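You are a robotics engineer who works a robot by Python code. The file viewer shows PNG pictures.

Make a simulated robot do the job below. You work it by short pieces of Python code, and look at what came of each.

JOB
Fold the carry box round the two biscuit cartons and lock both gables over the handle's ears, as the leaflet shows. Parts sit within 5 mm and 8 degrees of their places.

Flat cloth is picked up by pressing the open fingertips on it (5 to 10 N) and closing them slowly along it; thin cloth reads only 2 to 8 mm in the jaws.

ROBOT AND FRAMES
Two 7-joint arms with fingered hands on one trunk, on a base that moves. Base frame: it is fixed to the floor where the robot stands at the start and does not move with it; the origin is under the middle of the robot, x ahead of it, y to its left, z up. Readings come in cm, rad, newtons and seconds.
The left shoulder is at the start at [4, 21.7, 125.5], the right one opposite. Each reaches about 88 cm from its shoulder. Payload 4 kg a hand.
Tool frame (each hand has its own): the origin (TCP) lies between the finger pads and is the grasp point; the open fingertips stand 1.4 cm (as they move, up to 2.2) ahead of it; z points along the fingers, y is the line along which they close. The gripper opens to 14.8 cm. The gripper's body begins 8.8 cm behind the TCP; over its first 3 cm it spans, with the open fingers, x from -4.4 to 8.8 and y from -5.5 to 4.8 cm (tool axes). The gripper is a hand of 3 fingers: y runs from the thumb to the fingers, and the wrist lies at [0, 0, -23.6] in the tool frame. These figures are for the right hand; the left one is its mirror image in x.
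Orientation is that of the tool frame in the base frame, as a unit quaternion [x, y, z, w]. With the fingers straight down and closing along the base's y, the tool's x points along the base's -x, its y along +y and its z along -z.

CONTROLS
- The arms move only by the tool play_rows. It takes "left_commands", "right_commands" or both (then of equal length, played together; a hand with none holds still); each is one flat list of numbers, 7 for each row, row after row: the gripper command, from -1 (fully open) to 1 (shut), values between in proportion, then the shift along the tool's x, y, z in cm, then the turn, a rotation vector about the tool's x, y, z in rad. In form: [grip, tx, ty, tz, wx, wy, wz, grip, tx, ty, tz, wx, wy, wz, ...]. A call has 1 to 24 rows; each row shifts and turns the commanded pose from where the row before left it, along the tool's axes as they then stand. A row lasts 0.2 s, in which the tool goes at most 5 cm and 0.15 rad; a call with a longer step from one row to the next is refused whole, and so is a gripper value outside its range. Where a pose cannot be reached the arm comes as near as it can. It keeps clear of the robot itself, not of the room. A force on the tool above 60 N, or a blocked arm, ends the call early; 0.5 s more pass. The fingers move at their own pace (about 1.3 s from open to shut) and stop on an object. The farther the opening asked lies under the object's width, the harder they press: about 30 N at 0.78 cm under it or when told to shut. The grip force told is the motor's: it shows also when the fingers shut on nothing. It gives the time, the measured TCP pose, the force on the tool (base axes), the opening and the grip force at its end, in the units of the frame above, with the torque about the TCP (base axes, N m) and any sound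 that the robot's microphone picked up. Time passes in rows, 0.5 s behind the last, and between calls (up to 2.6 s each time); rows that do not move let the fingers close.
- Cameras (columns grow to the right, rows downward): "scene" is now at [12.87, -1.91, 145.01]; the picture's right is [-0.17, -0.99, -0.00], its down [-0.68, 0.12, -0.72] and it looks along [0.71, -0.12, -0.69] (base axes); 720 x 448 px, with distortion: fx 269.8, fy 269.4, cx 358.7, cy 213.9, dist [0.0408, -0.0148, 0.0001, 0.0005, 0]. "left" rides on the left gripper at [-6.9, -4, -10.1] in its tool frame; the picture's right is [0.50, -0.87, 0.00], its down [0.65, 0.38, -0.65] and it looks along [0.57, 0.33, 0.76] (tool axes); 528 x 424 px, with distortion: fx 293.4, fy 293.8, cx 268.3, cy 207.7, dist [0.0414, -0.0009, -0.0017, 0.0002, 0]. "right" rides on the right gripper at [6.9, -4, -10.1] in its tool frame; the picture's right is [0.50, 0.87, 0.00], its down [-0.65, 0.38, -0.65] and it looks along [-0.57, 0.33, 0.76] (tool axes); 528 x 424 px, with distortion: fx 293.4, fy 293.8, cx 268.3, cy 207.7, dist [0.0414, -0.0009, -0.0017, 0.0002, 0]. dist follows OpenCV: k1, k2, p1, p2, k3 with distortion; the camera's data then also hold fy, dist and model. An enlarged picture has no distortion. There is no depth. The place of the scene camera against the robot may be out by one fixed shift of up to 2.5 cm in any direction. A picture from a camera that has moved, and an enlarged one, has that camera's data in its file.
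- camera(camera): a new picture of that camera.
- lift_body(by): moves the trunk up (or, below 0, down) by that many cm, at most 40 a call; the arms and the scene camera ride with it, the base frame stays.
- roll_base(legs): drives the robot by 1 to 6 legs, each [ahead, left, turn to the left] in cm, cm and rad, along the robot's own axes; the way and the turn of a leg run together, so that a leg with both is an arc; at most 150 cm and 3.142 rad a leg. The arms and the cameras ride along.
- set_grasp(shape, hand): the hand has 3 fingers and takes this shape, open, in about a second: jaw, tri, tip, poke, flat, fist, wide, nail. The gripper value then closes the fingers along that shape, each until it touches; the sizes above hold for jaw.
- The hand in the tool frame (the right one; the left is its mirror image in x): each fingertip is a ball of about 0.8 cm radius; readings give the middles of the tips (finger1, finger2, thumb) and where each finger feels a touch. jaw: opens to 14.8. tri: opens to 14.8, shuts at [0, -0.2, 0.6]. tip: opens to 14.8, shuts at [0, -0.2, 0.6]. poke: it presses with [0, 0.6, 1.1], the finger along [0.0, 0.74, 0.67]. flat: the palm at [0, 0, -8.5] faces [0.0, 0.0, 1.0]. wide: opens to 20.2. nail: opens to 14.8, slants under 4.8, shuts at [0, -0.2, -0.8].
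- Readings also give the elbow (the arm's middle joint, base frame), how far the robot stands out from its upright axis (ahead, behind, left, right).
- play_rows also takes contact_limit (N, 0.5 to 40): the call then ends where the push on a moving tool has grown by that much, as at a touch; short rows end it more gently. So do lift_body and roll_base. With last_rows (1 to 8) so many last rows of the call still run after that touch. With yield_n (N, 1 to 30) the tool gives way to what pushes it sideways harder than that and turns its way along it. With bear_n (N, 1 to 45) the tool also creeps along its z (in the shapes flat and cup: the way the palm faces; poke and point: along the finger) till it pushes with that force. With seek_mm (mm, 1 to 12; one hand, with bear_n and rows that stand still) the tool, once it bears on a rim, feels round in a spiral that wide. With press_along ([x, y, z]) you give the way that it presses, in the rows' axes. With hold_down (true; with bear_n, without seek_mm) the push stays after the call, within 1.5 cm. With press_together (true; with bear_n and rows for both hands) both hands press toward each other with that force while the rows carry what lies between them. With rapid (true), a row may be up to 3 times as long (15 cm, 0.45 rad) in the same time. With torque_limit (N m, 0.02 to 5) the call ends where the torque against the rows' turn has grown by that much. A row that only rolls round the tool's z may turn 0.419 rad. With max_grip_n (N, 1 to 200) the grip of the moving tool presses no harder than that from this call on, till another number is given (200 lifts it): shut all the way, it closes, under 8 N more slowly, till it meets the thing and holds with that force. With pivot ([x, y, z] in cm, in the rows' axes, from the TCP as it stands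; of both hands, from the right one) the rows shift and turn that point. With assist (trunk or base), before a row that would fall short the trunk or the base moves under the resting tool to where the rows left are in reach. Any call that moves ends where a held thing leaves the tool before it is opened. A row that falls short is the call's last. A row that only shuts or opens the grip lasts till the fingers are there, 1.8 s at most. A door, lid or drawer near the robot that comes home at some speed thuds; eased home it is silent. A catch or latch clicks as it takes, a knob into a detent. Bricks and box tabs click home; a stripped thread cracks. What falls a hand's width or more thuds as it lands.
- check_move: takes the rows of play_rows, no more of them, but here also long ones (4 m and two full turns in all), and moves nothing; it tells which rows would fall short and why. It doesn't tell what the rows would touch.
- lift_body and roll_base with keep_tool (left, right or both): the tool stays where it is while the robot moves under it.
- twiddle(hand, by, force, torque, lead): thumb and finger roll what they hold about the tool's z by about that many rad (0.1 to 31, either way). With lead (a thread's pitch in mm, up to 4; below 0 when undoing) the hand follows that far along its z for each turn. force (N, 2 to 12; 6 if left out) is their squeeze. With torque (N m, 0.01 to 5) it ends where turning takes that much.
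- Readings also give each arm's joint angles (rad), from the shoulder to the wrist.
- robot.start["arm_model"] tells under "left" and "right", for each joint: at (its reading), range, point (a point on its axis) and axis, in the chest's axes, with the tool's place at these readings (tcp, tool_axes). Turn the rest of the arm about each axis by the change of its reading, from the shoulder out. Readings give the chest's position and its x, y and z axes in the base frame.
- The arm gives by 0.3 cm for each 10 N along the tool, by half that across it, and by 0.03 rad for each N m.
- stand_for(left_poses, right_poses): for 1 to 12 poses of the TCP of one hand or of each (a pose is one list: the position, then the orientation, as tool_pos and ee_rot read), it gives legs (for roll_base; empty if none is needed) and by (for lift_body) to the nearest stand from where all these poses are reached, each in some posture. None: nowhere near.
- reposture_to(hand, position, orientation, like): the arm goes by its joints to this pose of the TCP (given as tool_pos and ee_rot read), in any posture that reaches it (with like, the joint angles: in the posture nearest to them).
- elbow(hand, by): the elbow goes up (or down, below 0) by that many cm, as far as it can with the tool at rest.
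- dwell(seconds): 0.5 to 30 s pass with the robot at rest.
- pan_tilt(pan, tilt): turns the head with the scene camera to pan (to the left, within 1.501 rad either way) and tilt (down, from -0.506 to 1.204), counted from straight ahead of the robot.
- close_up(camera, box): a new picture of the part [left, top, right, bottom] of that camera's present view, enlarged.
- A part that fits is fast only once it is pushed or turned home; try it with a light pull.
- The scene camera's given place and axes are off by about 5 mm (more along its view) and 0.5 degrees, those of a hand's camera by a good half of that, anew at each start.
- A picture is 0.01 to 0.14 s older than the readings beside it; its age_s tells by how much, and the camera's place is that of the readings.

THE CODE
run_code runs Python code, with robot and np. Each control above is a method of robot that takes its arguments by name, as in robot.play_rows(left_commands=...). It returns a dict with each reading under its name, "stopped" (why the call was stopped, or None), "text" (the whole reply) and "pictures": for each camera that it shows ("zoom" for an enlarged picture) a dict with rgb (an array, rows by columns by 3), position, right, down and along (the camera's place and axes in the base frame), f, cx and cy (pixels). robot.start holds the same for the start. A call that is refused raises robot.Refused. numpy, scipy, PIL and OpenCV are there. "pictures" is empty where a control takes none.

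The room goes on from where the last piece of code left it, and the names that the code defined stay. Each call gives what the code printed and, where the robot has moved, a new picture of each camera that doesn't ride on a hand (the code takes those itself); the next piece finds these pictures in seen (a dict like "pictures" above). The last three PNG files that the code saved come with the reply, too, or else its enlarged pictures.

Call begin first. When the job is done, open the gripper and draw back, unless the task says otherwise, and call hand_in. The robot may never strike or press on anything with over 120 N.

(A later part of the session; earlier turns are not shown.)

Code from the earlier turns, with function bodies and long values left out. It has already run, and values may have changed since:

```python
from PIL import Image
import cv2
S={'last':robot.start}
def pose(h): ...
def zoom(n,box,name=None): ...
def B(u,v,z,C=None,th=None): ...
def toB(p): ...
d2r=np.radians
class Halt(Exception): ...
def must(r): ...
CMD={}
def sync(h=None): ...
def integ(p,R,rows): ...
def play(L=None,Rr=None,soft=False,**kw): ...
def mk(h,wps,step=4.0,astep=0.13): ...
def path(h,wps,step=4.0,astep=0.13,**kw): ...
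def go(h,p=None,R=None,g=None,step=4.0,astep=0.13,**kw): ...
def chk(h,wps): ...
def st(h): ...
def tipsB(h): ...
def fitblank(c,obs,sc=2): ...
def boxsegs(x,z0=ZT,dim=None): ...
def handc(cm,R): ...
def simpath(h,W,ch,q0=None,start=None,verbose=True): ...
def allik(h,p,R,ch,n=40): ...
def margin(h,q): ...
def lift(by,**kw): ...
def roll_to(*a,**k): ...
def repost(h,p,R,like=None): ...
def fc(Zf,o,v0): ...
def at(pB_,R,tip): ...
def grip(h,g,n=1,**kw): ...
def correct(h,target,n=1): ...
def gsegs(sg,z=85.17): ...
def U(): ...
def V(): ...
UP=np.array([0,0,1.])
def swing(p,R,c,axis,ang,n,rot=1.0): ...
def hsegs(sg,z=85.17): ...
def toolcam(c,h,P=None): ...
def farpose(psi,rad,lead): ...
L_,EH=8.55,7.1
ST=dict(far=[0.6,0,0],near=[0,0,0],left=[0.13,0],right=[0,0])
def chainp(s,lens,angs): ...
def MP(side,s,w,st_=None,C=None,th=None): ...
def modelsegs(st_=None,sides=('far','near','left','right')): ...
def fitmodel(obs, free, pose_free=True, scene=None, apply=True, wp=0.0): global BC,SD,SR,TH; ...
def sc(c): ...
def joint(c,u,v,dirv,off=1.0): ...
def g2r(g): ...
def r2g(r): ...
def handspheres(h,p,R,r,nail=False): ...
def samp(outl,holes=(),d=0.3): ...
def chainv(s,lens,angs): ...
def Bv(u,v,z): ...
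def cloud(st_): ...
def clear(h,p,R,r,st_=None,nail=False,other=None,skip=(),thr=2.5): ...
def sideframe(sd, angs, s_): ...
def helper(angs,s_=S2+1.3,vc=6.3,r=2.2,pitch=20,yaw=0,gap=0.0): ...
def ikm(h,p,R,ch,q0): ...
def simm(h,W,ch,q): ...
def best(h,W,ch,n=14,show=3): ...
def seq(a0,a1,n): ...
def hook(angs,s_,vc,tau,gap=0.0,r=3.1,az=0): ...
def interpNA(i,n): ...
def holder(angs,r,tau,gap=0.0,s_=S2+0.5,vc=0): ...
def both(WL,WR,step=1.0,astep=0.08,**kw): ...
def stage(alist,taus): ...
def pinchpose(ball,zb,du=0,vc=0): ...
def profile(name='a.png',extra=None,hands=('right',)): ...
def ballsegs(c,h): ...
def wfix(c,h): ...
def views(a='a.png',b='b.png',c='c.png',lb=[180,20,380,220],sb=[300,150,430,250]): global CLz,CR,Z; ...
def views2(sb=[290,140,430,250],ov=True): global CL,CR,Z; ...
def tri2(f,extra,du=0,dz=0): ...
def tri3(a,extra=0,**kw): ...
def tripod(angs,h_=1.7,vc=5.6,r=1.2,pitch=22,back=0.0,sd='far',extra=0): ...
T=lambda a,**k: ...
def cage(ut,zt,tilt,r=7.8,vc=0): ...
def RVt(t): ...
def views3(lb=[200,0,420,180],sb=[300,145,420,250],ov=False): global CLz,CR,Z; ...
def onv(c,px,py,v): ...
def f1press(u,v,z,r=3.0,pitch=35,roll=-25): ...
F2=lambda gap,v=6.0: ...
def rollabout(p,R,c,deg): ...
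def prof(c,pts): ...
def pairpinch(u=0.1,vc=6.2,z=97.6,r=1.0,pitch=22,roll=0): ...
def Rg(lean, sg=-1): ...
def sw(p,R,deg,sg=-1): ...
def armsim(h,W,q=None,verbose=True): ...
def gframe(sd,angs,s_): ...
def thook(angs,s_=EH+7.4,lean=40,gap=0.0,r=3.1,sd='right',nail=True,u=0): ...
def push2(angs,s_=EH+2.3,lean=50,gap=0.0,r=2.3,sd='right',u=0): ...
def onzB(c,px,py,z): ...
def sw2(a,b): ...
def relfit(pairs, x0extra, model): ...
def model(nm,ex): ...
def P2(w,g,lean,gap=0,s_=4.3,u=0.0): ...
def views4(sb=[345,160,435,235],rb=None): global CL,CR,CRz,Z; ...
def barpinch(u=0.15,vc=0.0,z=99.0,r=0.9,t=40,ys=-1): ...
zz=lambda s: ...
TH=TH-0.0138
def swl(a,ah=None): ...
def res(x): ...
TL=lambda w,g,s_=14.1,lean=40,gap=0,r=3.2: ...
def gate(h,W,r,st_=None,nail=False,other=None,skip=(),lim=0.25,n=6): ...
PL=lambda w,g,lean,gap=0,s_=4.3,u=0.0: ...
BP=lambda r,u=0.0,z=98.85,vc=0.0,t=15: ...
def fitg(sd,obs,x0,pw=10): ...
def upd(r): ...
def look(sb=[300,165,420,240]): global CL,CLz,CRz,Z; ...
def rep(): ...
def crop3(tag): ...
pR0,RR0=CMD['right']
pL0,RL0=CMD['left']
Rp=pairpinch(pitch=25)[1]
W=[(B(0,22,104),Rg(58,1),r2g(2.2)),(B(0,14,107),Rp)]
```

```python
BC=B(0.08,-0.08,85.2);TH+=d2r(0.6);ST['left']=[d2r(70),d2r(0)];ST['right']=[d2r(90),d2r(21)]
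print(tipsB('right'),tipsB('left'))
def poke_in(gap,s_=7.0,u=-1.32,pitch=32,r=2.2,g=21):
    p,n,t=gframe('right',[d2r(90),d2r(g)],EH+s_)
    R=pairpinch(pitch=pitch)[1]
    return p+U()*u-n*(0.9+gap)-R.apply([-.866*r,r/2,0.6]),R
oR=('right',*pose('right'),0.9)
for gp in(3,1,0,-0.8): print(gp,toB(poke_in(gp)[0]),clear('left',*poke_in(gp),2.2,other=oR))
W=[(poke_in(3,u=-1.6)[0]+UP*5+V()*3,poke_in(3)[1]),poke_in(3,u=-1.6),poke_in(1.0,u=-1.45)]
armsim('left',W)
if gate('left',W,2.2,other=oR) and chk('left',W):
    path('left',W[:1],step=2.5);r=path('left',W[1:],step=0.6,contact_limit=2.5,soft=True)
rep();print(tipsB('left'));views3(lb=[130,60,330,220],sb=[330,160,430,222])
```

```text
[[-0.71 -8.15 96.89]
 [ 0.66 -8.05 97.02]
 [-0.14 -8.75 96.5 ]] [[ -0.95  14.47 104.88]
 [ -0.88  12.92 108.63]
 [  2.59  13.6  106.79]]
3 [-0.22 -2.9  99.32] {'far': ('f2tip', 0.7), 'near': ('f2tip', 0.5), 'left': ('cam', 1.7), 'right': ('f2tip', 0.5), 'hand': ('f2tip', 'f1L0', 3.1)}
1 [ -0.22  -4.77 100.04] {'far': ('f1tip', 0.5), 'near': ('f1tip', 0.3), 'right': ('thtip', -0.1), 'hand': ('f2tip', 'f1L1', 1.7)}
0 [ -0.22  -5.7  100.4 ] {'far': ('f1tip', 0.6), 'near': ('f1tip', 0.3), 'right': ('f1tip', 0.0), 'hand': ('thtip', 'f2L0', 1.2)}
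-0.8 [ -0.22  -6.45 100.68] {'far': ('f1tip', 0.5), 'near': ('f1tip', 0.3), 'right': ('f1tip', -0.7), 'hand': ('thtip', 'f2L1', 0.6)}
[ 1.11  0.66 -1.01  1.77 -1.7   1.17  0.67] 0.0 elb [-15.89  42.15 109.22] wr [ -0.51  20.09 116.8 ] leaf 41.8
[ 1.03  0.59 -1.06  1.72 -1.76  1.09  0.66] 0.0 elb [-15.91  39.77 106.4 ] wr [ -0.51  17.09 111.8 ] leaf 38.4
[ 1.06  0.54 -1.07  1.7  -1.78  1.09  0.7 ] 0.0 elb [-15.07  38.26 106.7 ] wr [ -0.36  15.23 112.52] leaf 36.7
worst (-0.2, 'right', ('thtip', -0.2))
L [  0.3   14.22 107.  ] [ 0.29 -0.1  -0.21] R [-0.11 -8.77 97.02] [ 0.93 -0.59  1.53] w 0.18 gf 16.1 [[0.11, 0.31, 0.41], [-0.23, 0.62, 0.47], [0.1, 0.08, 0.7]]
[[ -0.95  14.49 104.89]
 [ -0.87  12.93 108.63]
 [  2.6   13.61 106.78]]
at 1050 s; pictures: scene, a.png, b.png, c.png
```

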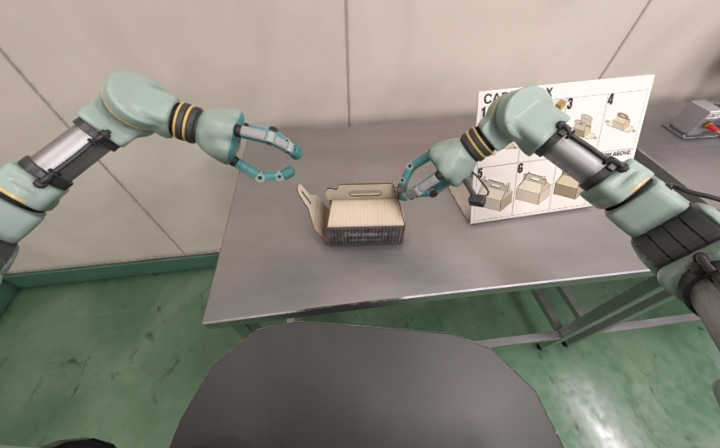

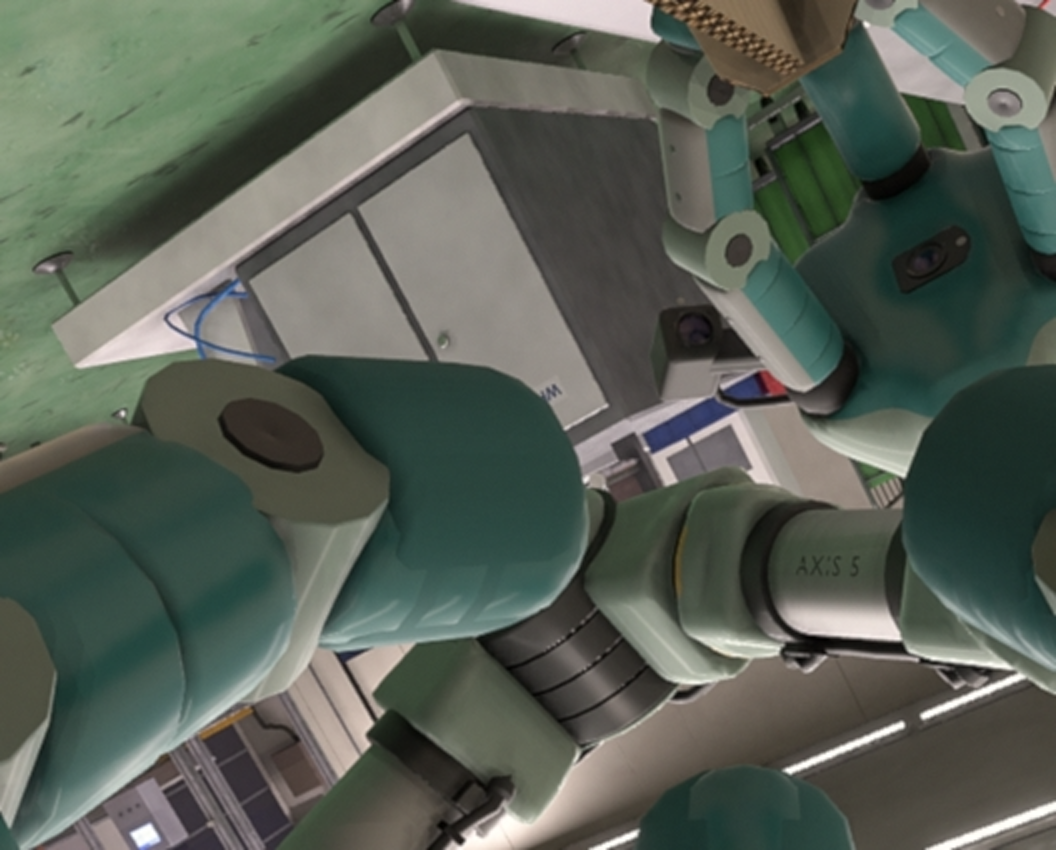

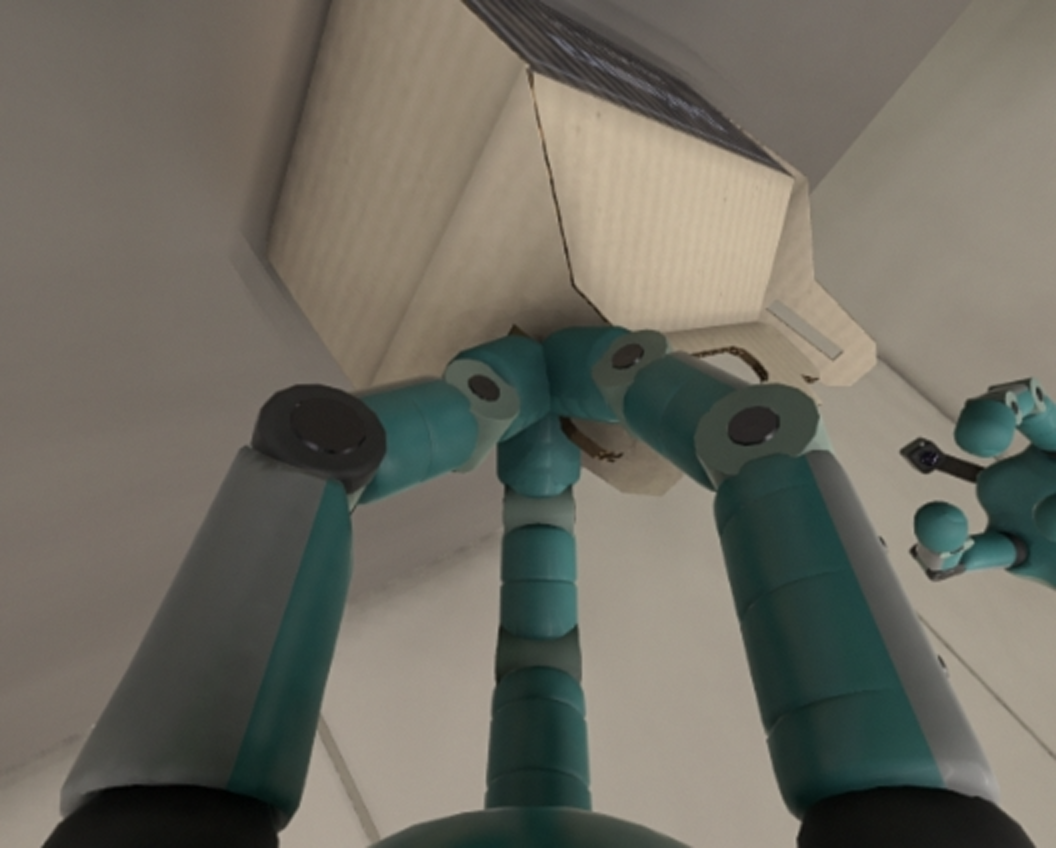

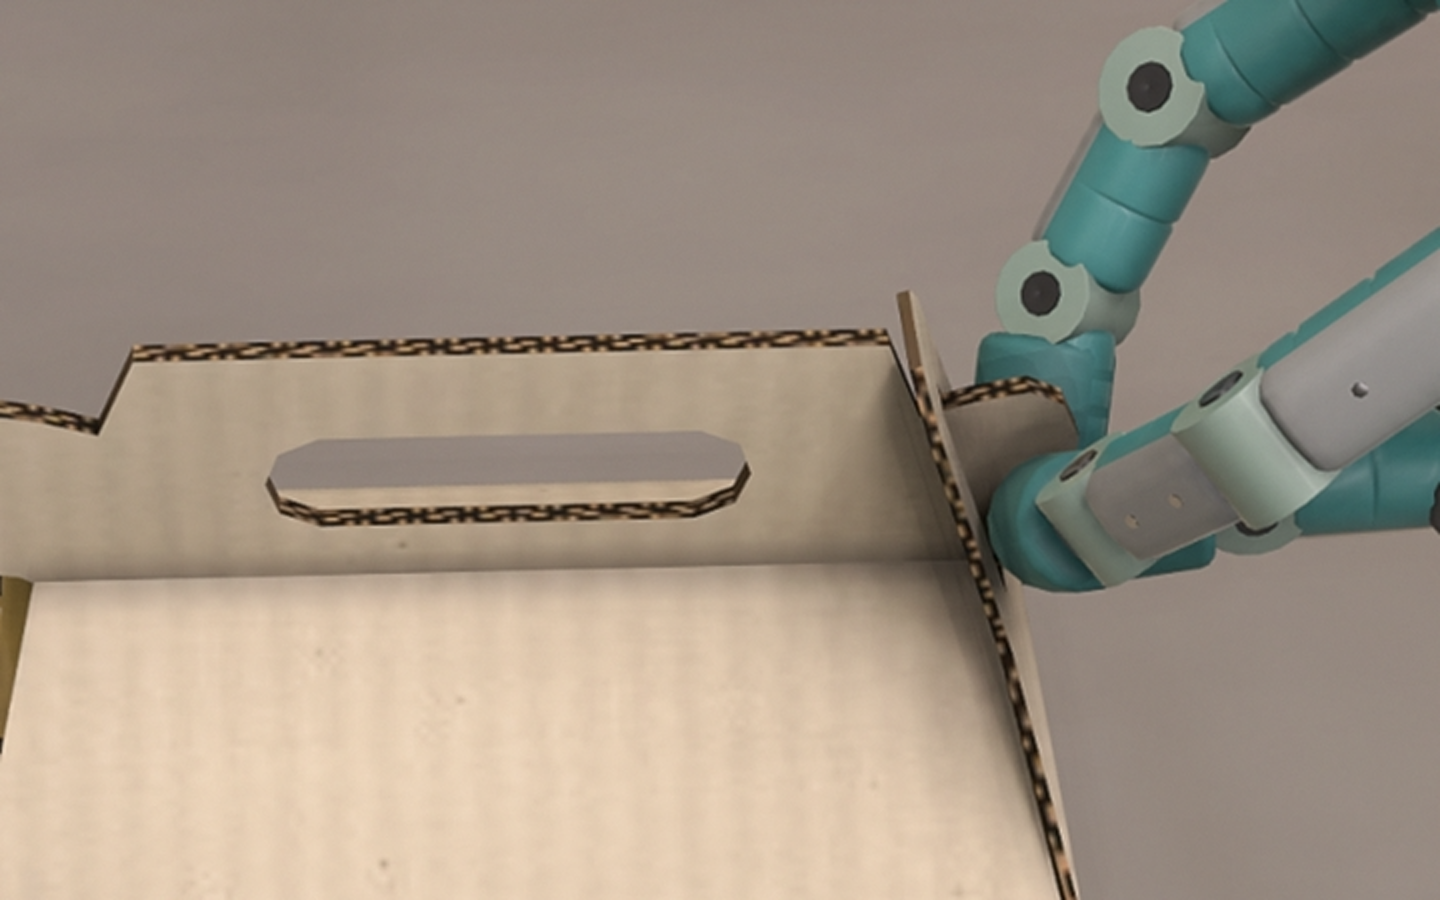

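```python
skip=[('right','f1tip'),('right','f2tip')]
for pitch in(20,26,32):
  for r_ in(2.8,3.4,4.0):
    out=[]
    for gp,g in((0,21),(0,15)):
        st_=dict(ST);st_['right']=[d2r(90),d2r(g)]
        c=clear('left',*poke_in(gp,pitch=pitch,r=r_,g=g),r_,st_,other=oR,skip=skip+[('near','f1tip'),('far','f1tip')],thr=2.0)
        out.append(c)
    print(pitch,r_,out)
```

```text
20 2.8 [{'far': ('body', 0.4), 'near': ('body', 0.3), 'right': ('f1L0', 0.8), 'hand': ('thtip', 'f2L1', 1.6)}, {'far': ('body', 0.6), 'near': ('f1L0', 0.5), 'right': ('f1L0', 0.8), 'hand': ('thtip', 'f2L1', 1.0)}]
20 3.4 [{'far': ('f1L0', 0.7), 'near': ('f1L0', 0.5), 'right': ('f1L0', 0.8), 'hand': ('f1tip', 'f1L0', 1.6)}, {'far': ('f1L0', 0.7), 'near': ('f1L0', 0.5), 'right': ('f1L0', 0.8), 'hand': ('thtip', 'f2L1', 1.1)}]
20 4.0 [{'far': ('f1L2', 0.5), 'near': ('f1L2', 0.3), 'right': ('f1L0', 0.8), 'hand': ('f1tip', 'f1L0', 1.6)}, {'far': ('f1L2', 0.6), 'near': ('f1L2', 0.4), 'right': ('f1L0', 0.8), 'hand': ('f1tip', 'f1L0', 1.1)}]
26 2.8 [{'far': ('f1L0', 0.7), 'near': ('f1L0', 0.5), 'right': ('f1L0', 0.7), 'hand': ('thtip', 'f2L1', 1.3)}, {'far': ('f1L0', 0.7), 'near': ('f1L0', 0.5), 'right': ('f1L0', 0.8), 'hand': ('thtip', 'f2L1', 0.8)}]
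26 3.4 [{'far': ('f1L0', 0.7), 'near': ('f1L0', 0.4), 'right': ('f1L0', 0.7), 'hand': ('thtip', 'f2L1', 1.3)}, {'far': ('f1L0', 0.7), 'near': ('f1L0', 0.4), 'right': ('f1L0', 0.8), 'hand': ('thtip', 'f2L1', 0.8)}]
26 4.0 [{'far': ('f1L0', 0.6), 'near': ('f1L0', 0.4), 'right': ('f1L0', 0.7), 'hand': ('thtip', 'f2L1', 1.4)}, {'far': ('f1L0', 0.6), 'near': ('f1L0', 0.4), 'right': ('f1L0', 0.8), 'hand': ('thtip', 'f2L1', 0.8)}]
32 2.8 [{'far': ('f1L0', 0.7), 'near': ('f1L0', 0.5), 'right': ('f1L0', 0.7), 'hand': ('thtip', 'f2L1', 1.1)}, {'far': ('f1L0', 0.7), 'near': ('f1L0', 0.5), 'right': ('f1L0', 0.7), 'hand': ('thtip', 'f2L1', 0.5)}]
32 3.4 [{'far': ('f1L0', 0.7), 'near': ('f1L0', 0.4), 'right': ('f1L0', 0.7), 'hand': ('thtip', 'f2L1', 1.1)}, {'far': ('f1L0', 0.7), 'near': ('f1L0', 0.4), 'right': ('f1L0', 0.7), 'hand': ('thtip', 'f2L1', 0.5)}]
32 4.0 [{'far': ('f1L0', 0.6), 'near': ('f1L0', 0.4), 'right': ('f1L0', 0.7), 'hand': ('thtip', 'f2L1', 1.1)}, {'far': ('f1L0', 0.6), 'near': ('f1L0', 0.4), 'right': ('f1L0', 0.7), 'hand': ('thtip', 'f2L1', 0.5)}]
at 1050 s; pictures: none, as the robot has not moved
```

```python
PK=lambda gap,u=-1.35,g=21,s_=7.0:poke_in(gap,u=u,pitch=26,r=3.2,g=g,s_=s_)
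grip('left',r2g(3.2),3)
W=[(PK(2,u=-1.7)[0]+UP*5.5+V()*3,PK(2)[1]),(PK(2,u=-1.7)[0]+UP*1.0+V()*1,PK(2)[1]),(PK(0,u=-1.5)[0]+V()*0.9,PK(2)[1])]
if gate('left',W,3.2,other=oR) and chk('left',W):
    path('left',W[:1],step=2.5);r=path('left',W[1:],step=0.6,contact_limit=2.5,soft=True)
rep();print(tipsB('left'));views3(lb=[130,60,330,220],sb=[330,160,430,222])
```

```text
worst (0.5, 'near', ('f1tip', 0.5))
every row is in reach
L [  0.09  -4.94 101.16] [ 0.22  0.   -0.49] R [-0.1  -8.81 97.02] [-0.52  0.16  2.08] w 0.12 gf 15.8 [[0.17, 0.45, 0.53], [-0.33, 0.48, 0.53], [-0.02, 0.12, 0.82]]
[[ -1.6   -4.16  98.31]
 [ -1.59  -6.7  103.34]
 [  3.36  -5.44 100.86]]
at 1058 s; pictures: scene, a.png, b.png, c.png
```

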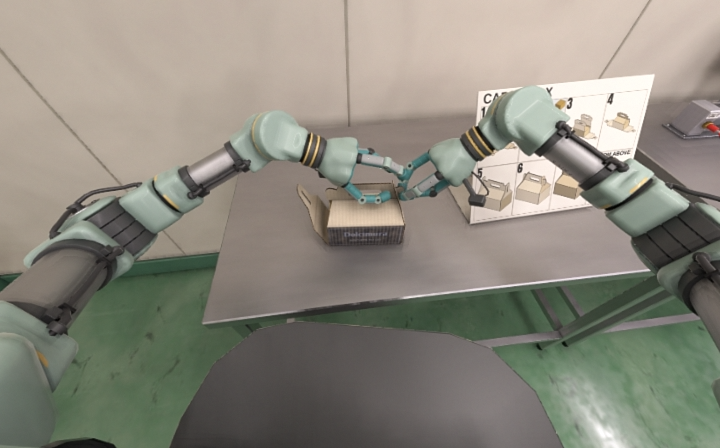

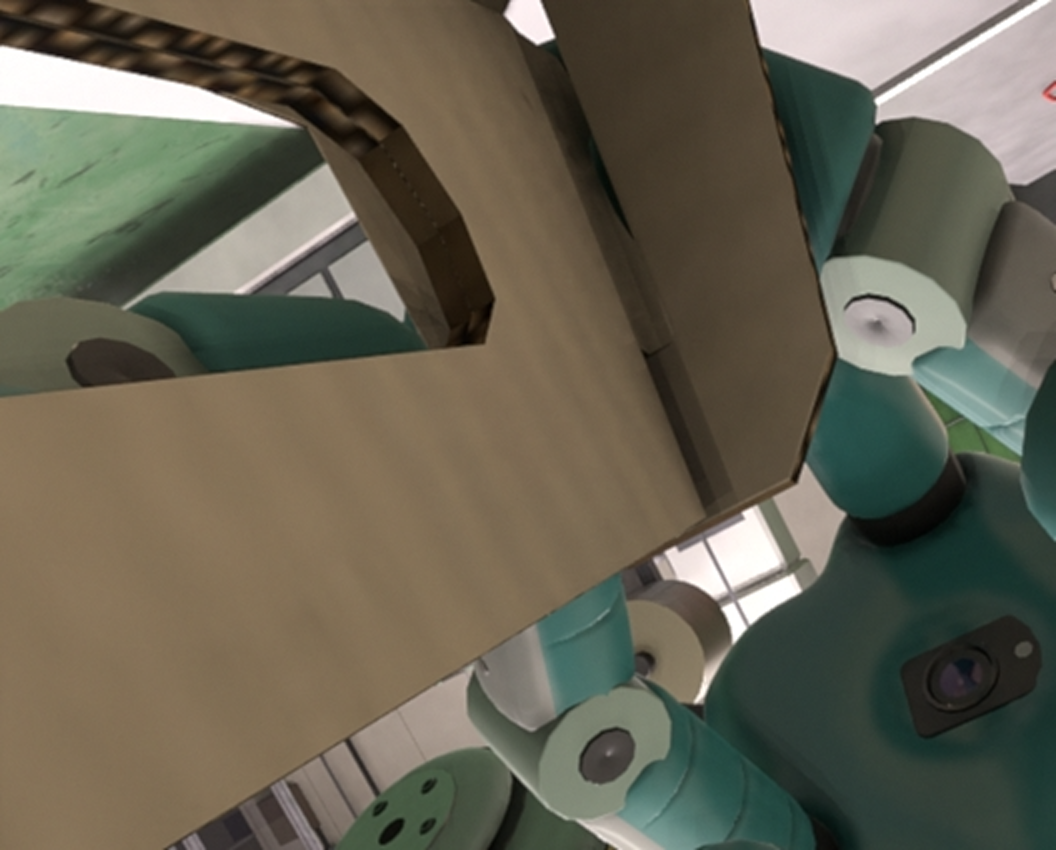

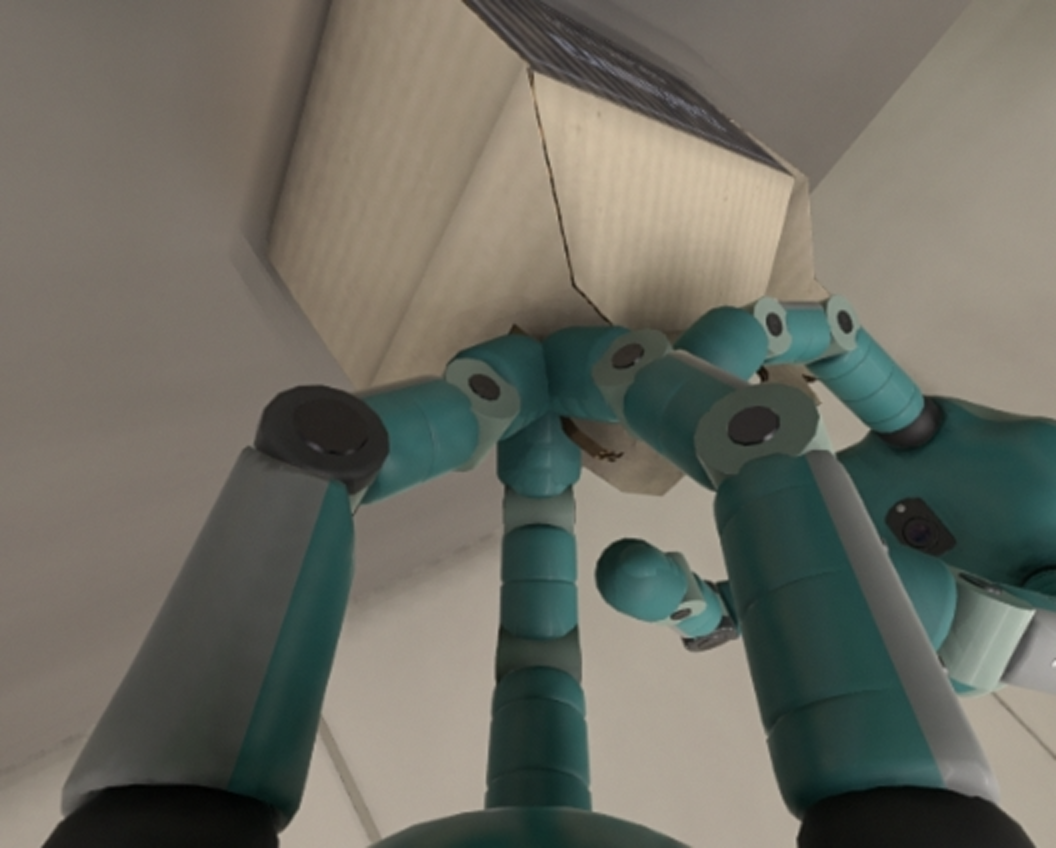

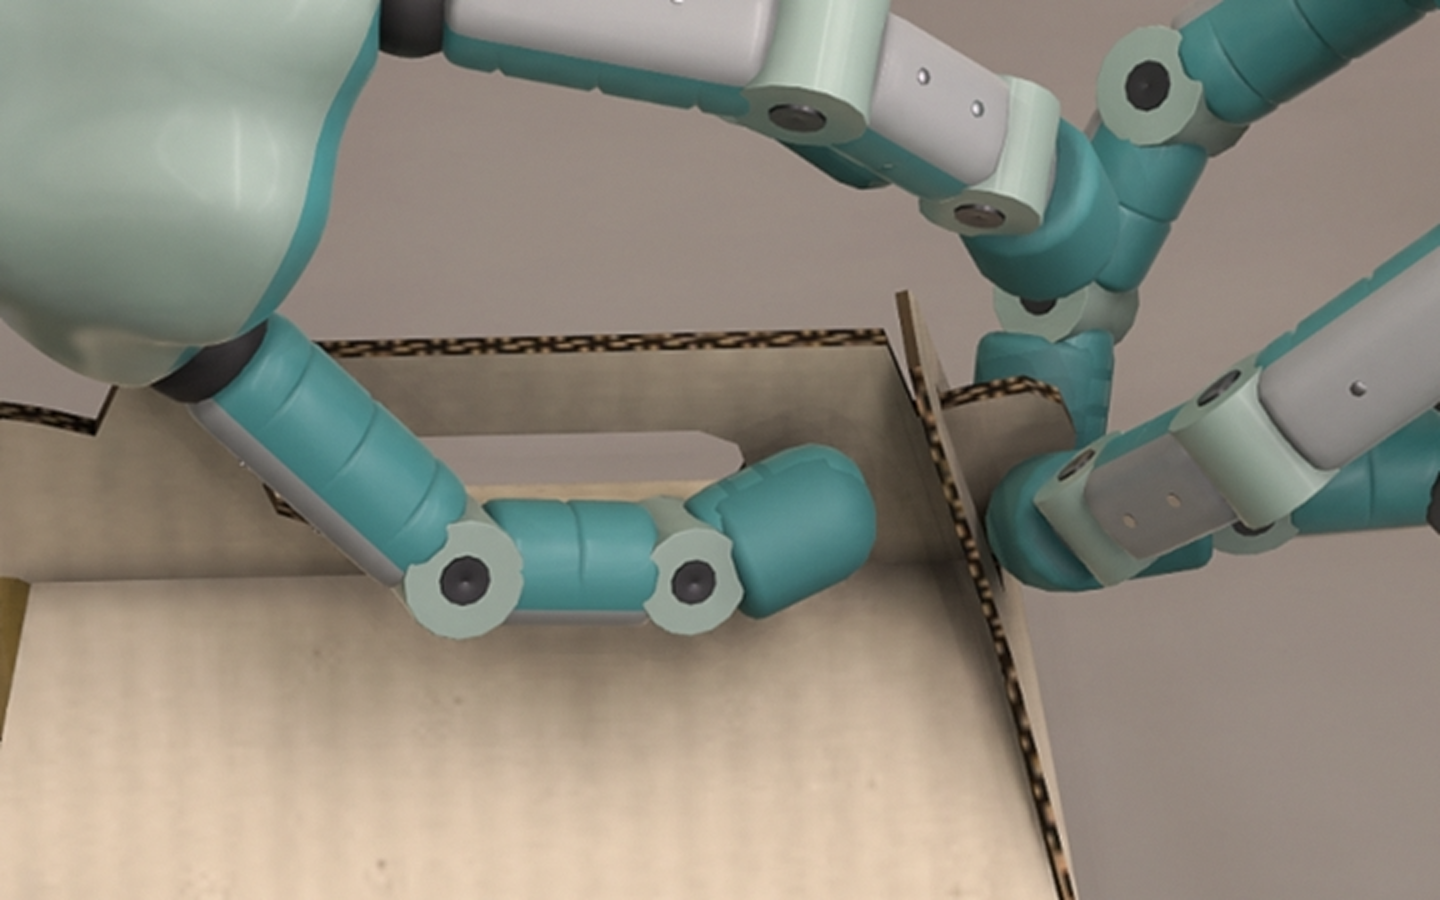

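```python
go('right',CMD['right'][0]-UP*0.08,CMD['right'][1],step=0.1,soft=True)
go('left',CMD['left'][0]+U()*0.27,CMD['left'][1],step=0.1,contact_limit=2,soft=True)
r=go('left',CMD['left'][0]-V()*1.3,CMD['left'][1],step=0.13,contact_limit=1.5,soft=True);rep();print(tipsB('left')[0],S['last'].get('left_touch'))
dn=-V()*np.cos(d2r(15))+UP*np.sin(d2r(15));Fp=0
for i in range(9):
    r=go('left',CMD['left'][0]+dn*0.13,CMD['left'][1],step=0.13,soft=True);rep()
    F=np.linalg.norm(S['last']['left_mean force'])
    if r['stopped'] or F>9.5 or F<Fp-1.5 or tipsB('left')[0][1]<-5.7: break
    Fp=F
print(tipsB('left')[0],S['last'].get('left_touch'))
views3(lb=[130,60,330,220],sb=[330,160,430,222])
```

```text
L [  0.28  -6.07 101.3 ] [-0.24  1.35  0.14] R [-0.18 -8.83 97.06] [-0.37  0.25  3.  ] w 0.12 gf 16.0 [[0.11, 0.44, 0.43], [-0.27, 0.54, 0.55], [0.0, 0.1, 0.86]]
[-1.4  -5.29 98.45] [[-2.72, 1.93, 1.48], None, None]
L [  0.28  -6.18 101.26] [-1.29  2.47 -0.27] R [-0.15 -8.9  96.94] [ 0.18 -1.71  3.16] w 0.12 gf 16.2 [[0.09, 0.48, 0.48], [-0.28, 0.48, 0.5], [-0.01, 0.04, 0.79]]
L [  0.35  -6.54 101.35] [-1.47  2.63 -1.28] R [-0.03 -9.06 96.98] [ 0.29 -2.3   3.22] w 0.12 gf 16.3 [[0.11, 0.41, 0.52], [-0.33, 0.54, 0.48], [0.06, 0.03, 0.81]]
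[-1.4  -5.78 98.33] [[-2.76, 1.83, 1.49], None, None]
at 1065 s; pictures: scene, a.png, b.png, c.png
```

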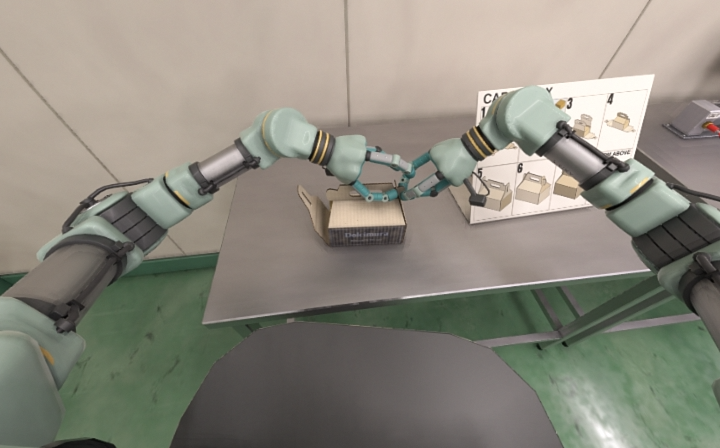

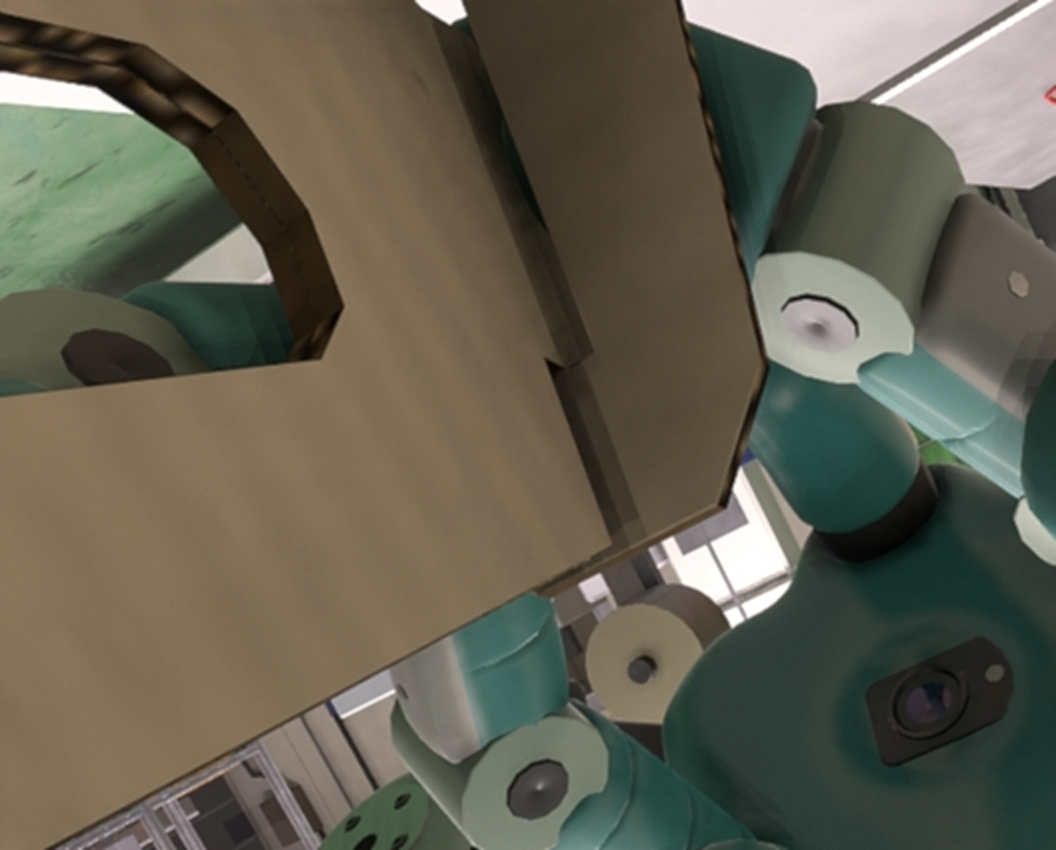

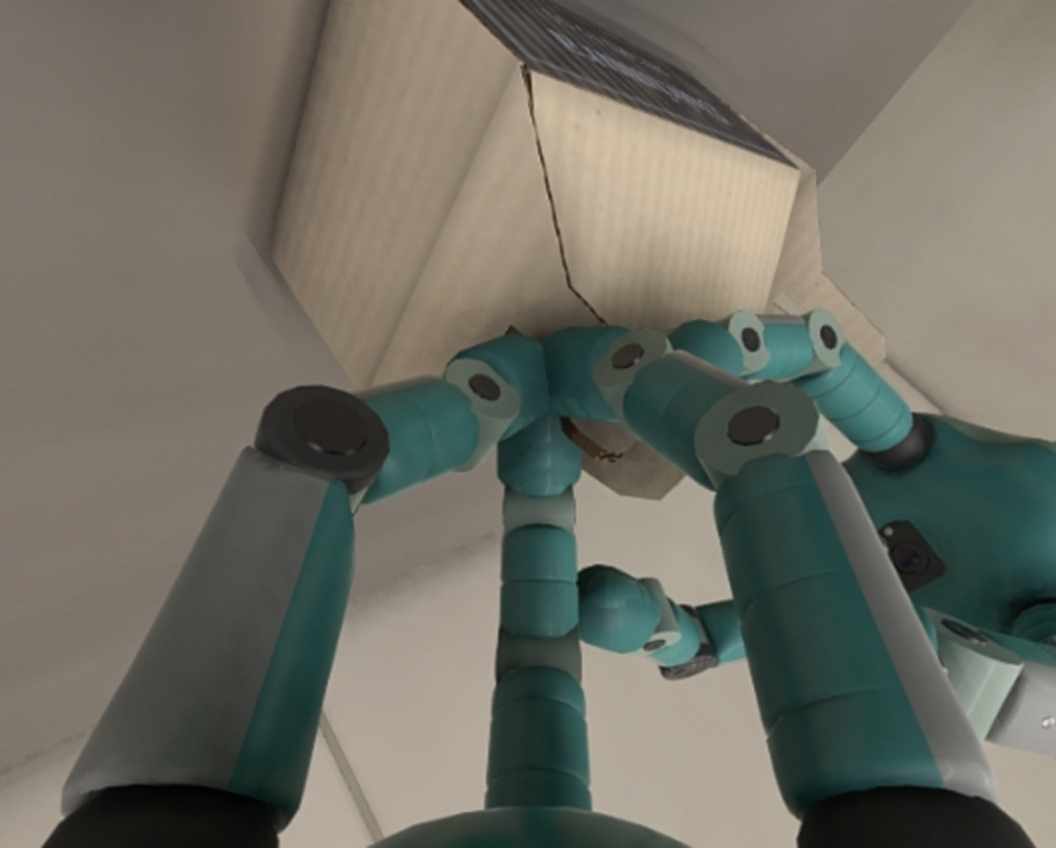

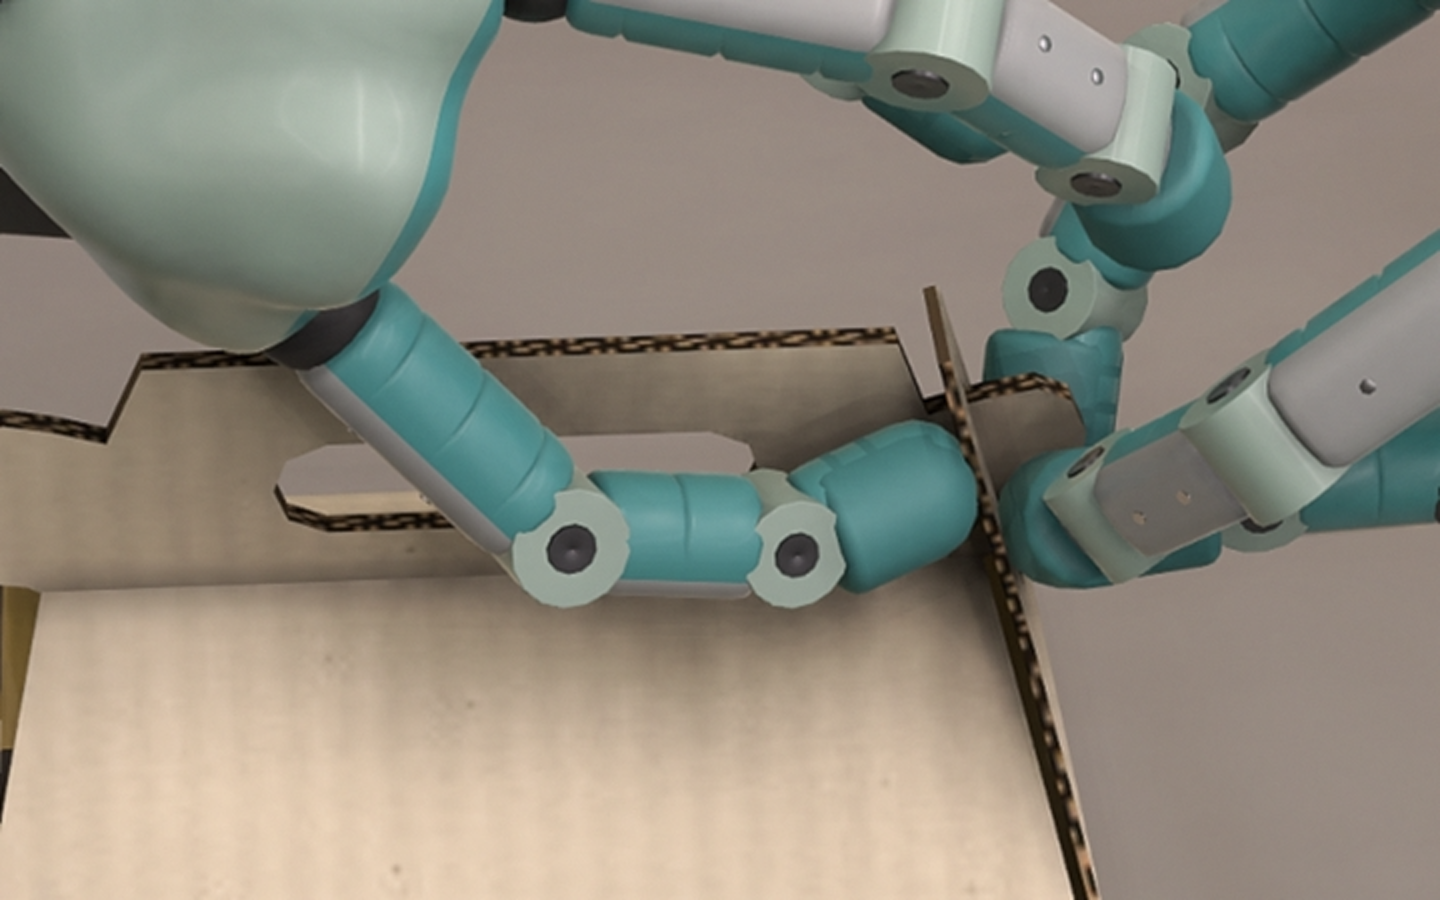

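```python
def crop2(tag):
    a=zoom('left',[190,90,310,186])['rgb'];b=zoom('right',[265,185,380,277])['rgb'];c=zoom('scene',[365,172,425,209])['rgb']
    a=cv2.resize(a,(528,424));b=cv2.resize(b,(528,424));c=cv2.resize(c,(682,424))
    Image.fromarray(np.hstack([a,b,c])).save(tag+'.png')
crop2('a')
go('left',CMD['left'][0]+V()*0.8-U()*0.1,CMD['left'][1],step=0.2,soft=True);rep();crop2('b')
for i in range(3):
    r=go('right',CMD['right'][0]-UP*0.1,CMD['right'][1],step=0.1,soft=True);rep()
crop2('c')
```

```text
L [  0.22  -5.77 101.38] [-0.06 -0.31  0.35] R [-0.03 -9.05 96.98] [ 0.15 -1.15  3.13] w 0.12 gf 16.0 [[0.1, 0.46, 0.47], [-0.25, 0.51, 0.49], [0.13, 0.07, 0.81]]
L [  0.22  -5.75 101.38] [0.02 0.05 0.37] R [-0.06 -9.04 96.96] [ 0.92 -1.2   4.82] w 0.12 gf 15.4 [[0.11, 0.43, 0.46], [-0.31, 0.49, 0.52], [-0.02, -0.01, 0.79]]
L [  0.22  -5.76 101.38] [-0.02 -0.42  0.09] R [-0.07 -9.04 96.96] [ 0.88 -0.64  4.6 ] w 0.12 gf 16.2 [[0.07, 0.42, 0.57], [-0.25, 0.46, 0.49], [-0.02, 0.1, 0.81]]
L [  0.21  -5.75 101.39] [ 0.05  0.09 -0.1 ] R [-0.12 -9.04 96.9 ] [ 1.34 -0.88  6.35] w 0.18 gf 16.1 [[0.07, 0.51, 0.48], [-0.3, 0.6, 0.5], [-0.03, 0.12, 0.76]]
at 1069 s; pictures: scene, a.png, b.png, c.png
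```

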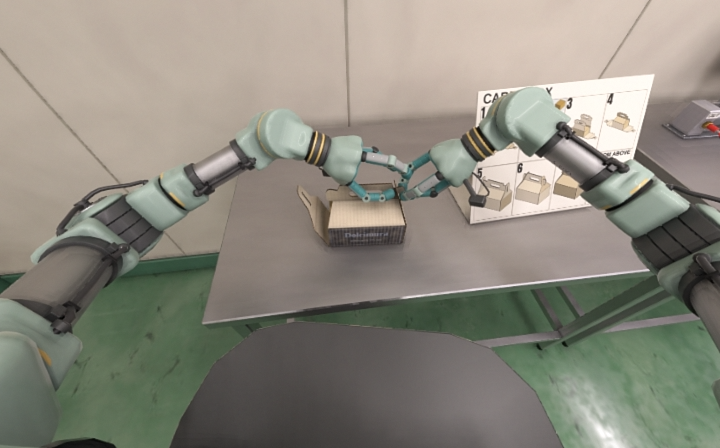

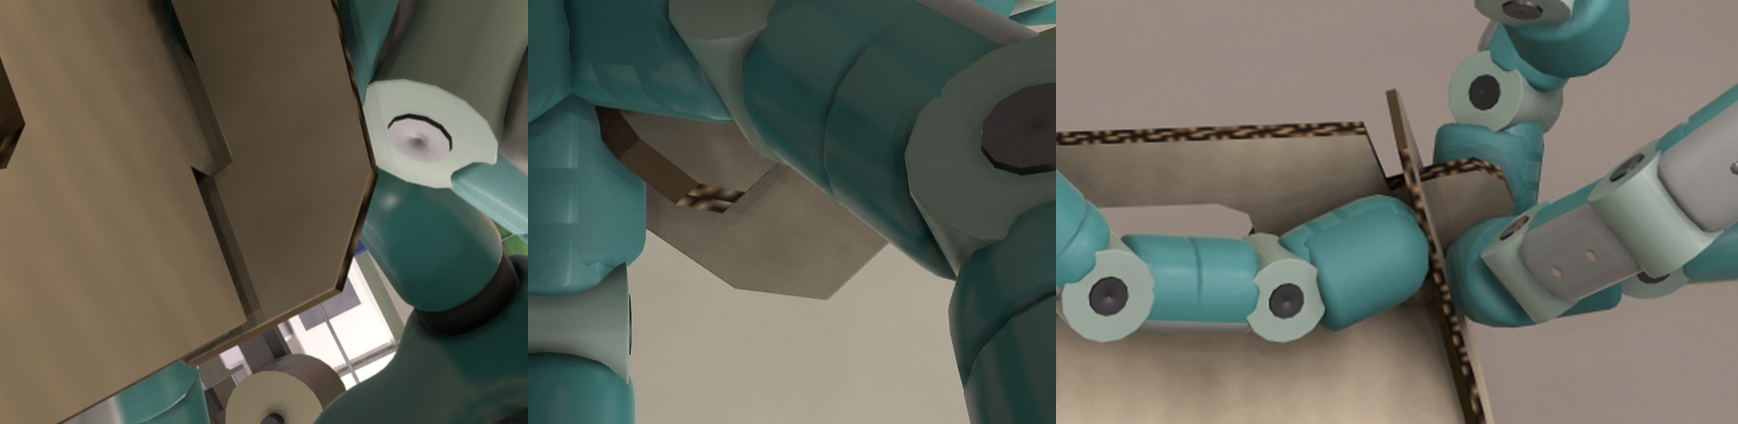

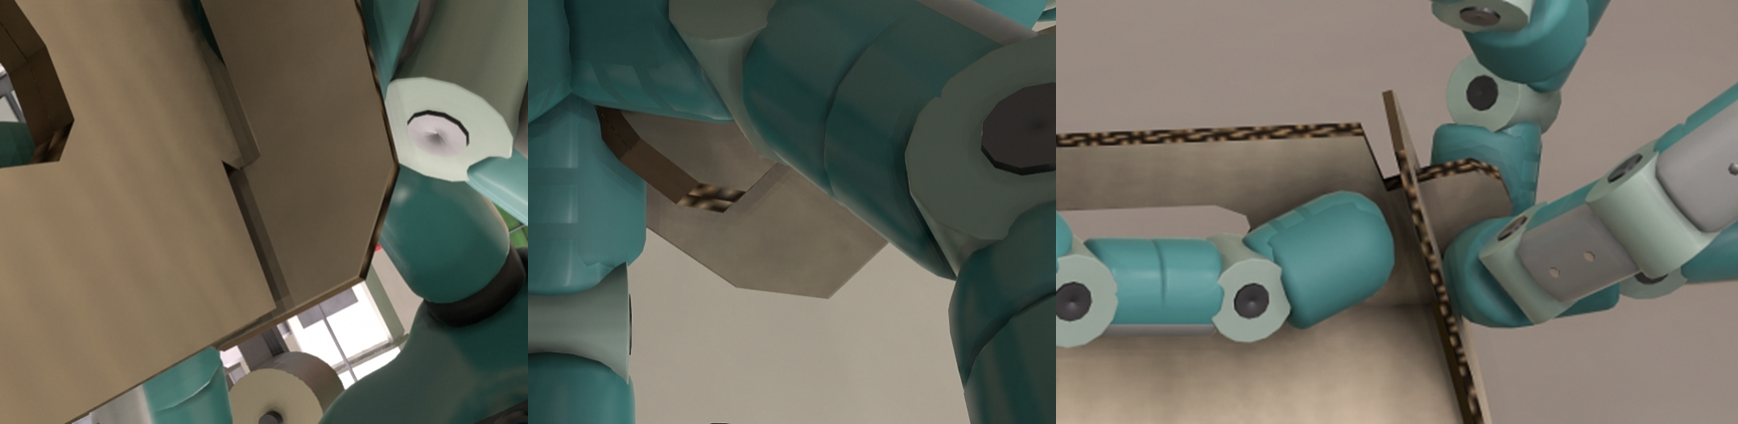

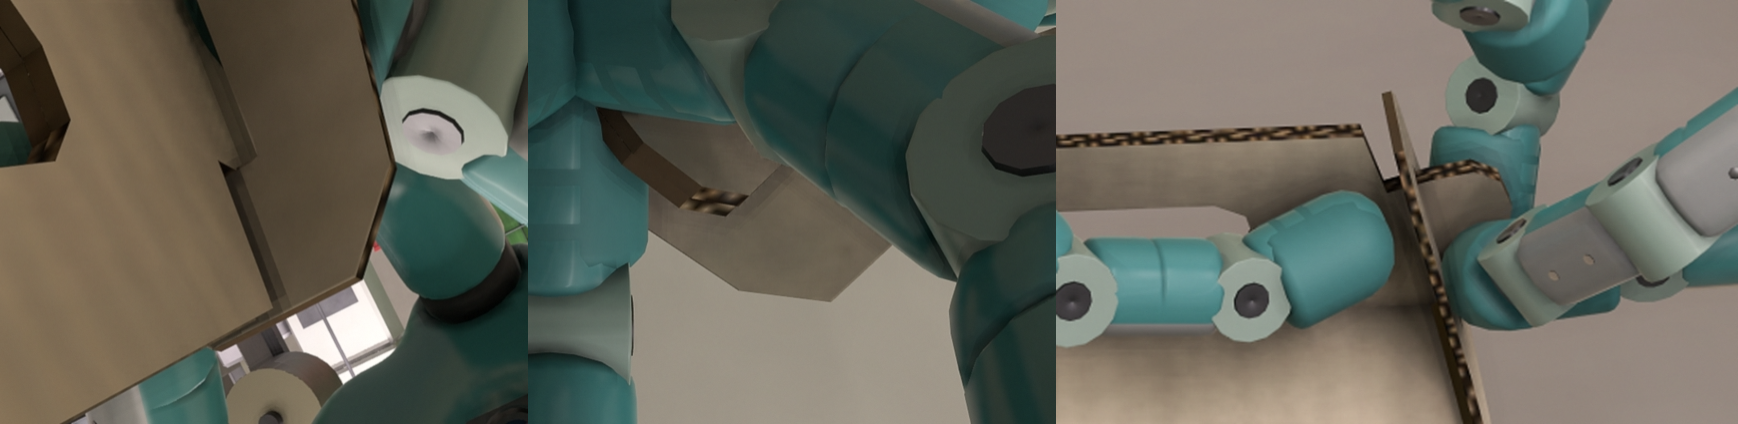

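```python
t0=tipsB('right')[:2].mean(0);print(t0)
go('right',CMD['right'][0]+UP*0.5,CMD['right'][1],step=0.125,soft=True);rep();t0=tipsB('right')[:2].mean(0);print(t0)
p,R=CMD['right']
grip('right',1,2,max_grip_n=6,soft=True)
go('right',p-V()*0.35,R,g=r2g(1.45),step=0.12,soft=True);grip('right',r2g(1.45),2,soft=True);rep();print(tipsB('right'))
go('right',p-V()*0.2+UP*0.75,R,step=0.15,soft=True);rep();print(tipsB('right'))
crop2('a')
grip('right',1,5,max_grip_n=7,soft=True);grip('right',1,2,max_grip_n=15,soft=True);rep();print(tipsB('right')[:2].mean(0)-t0)
crop2('b')
```

```text
[-0.09 -8.28 96.88]
L [  0.24  -5.76 101.37] [0.05 0.53 0.21] R [-0.15 -8.76 97.09] [ 0.27 -0.93 -0.2 ] w 0.23 gf 16.3 [[0.08, 0.35, 0.5], [-0.26, 0.47, 0.53], [0.0, 0.11, 0.64]]
[-0.08 -8.12 97.04]
L [  0.23  -5.75 101.37] [-0.15  0.17  0.2 ] R [-0.14 -9.18 97.17] [ 0.05  0.31 -0.38] w 1.63 gf 0.0 None
[[-1.44 -8.22 97.27]
 [ 1.26 -8.19 97.29]
 [-0.11 -9.89 95.61]]
L [  0.23  -5.75 101.37] [-0.09 -0.12 -0.04] R [-0.04 -9.01 98.15] [0.03 0.   0.2 ] w 1.63 gf 0.0 None
[[-1.33 -8.04 98.25]
 [ 1.37 -8.01 98.27]
 [-0.01 -9.71 96.59]]
L [  0.28  -5.79 101.57] [-0.31  0.23  0.13] R [-0.08 -9.08 97.97] [0.27 1.73 2.41] w 0.01 gf 14.9 [[0.26, 0.13, 0.65], [-0.34, 0.28, 0.52], [0.02, 0.1, 0.75]]
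[ 0.08 -0.44  0.68]
at 1080 s; pictures: scene, a.png, b.png
```

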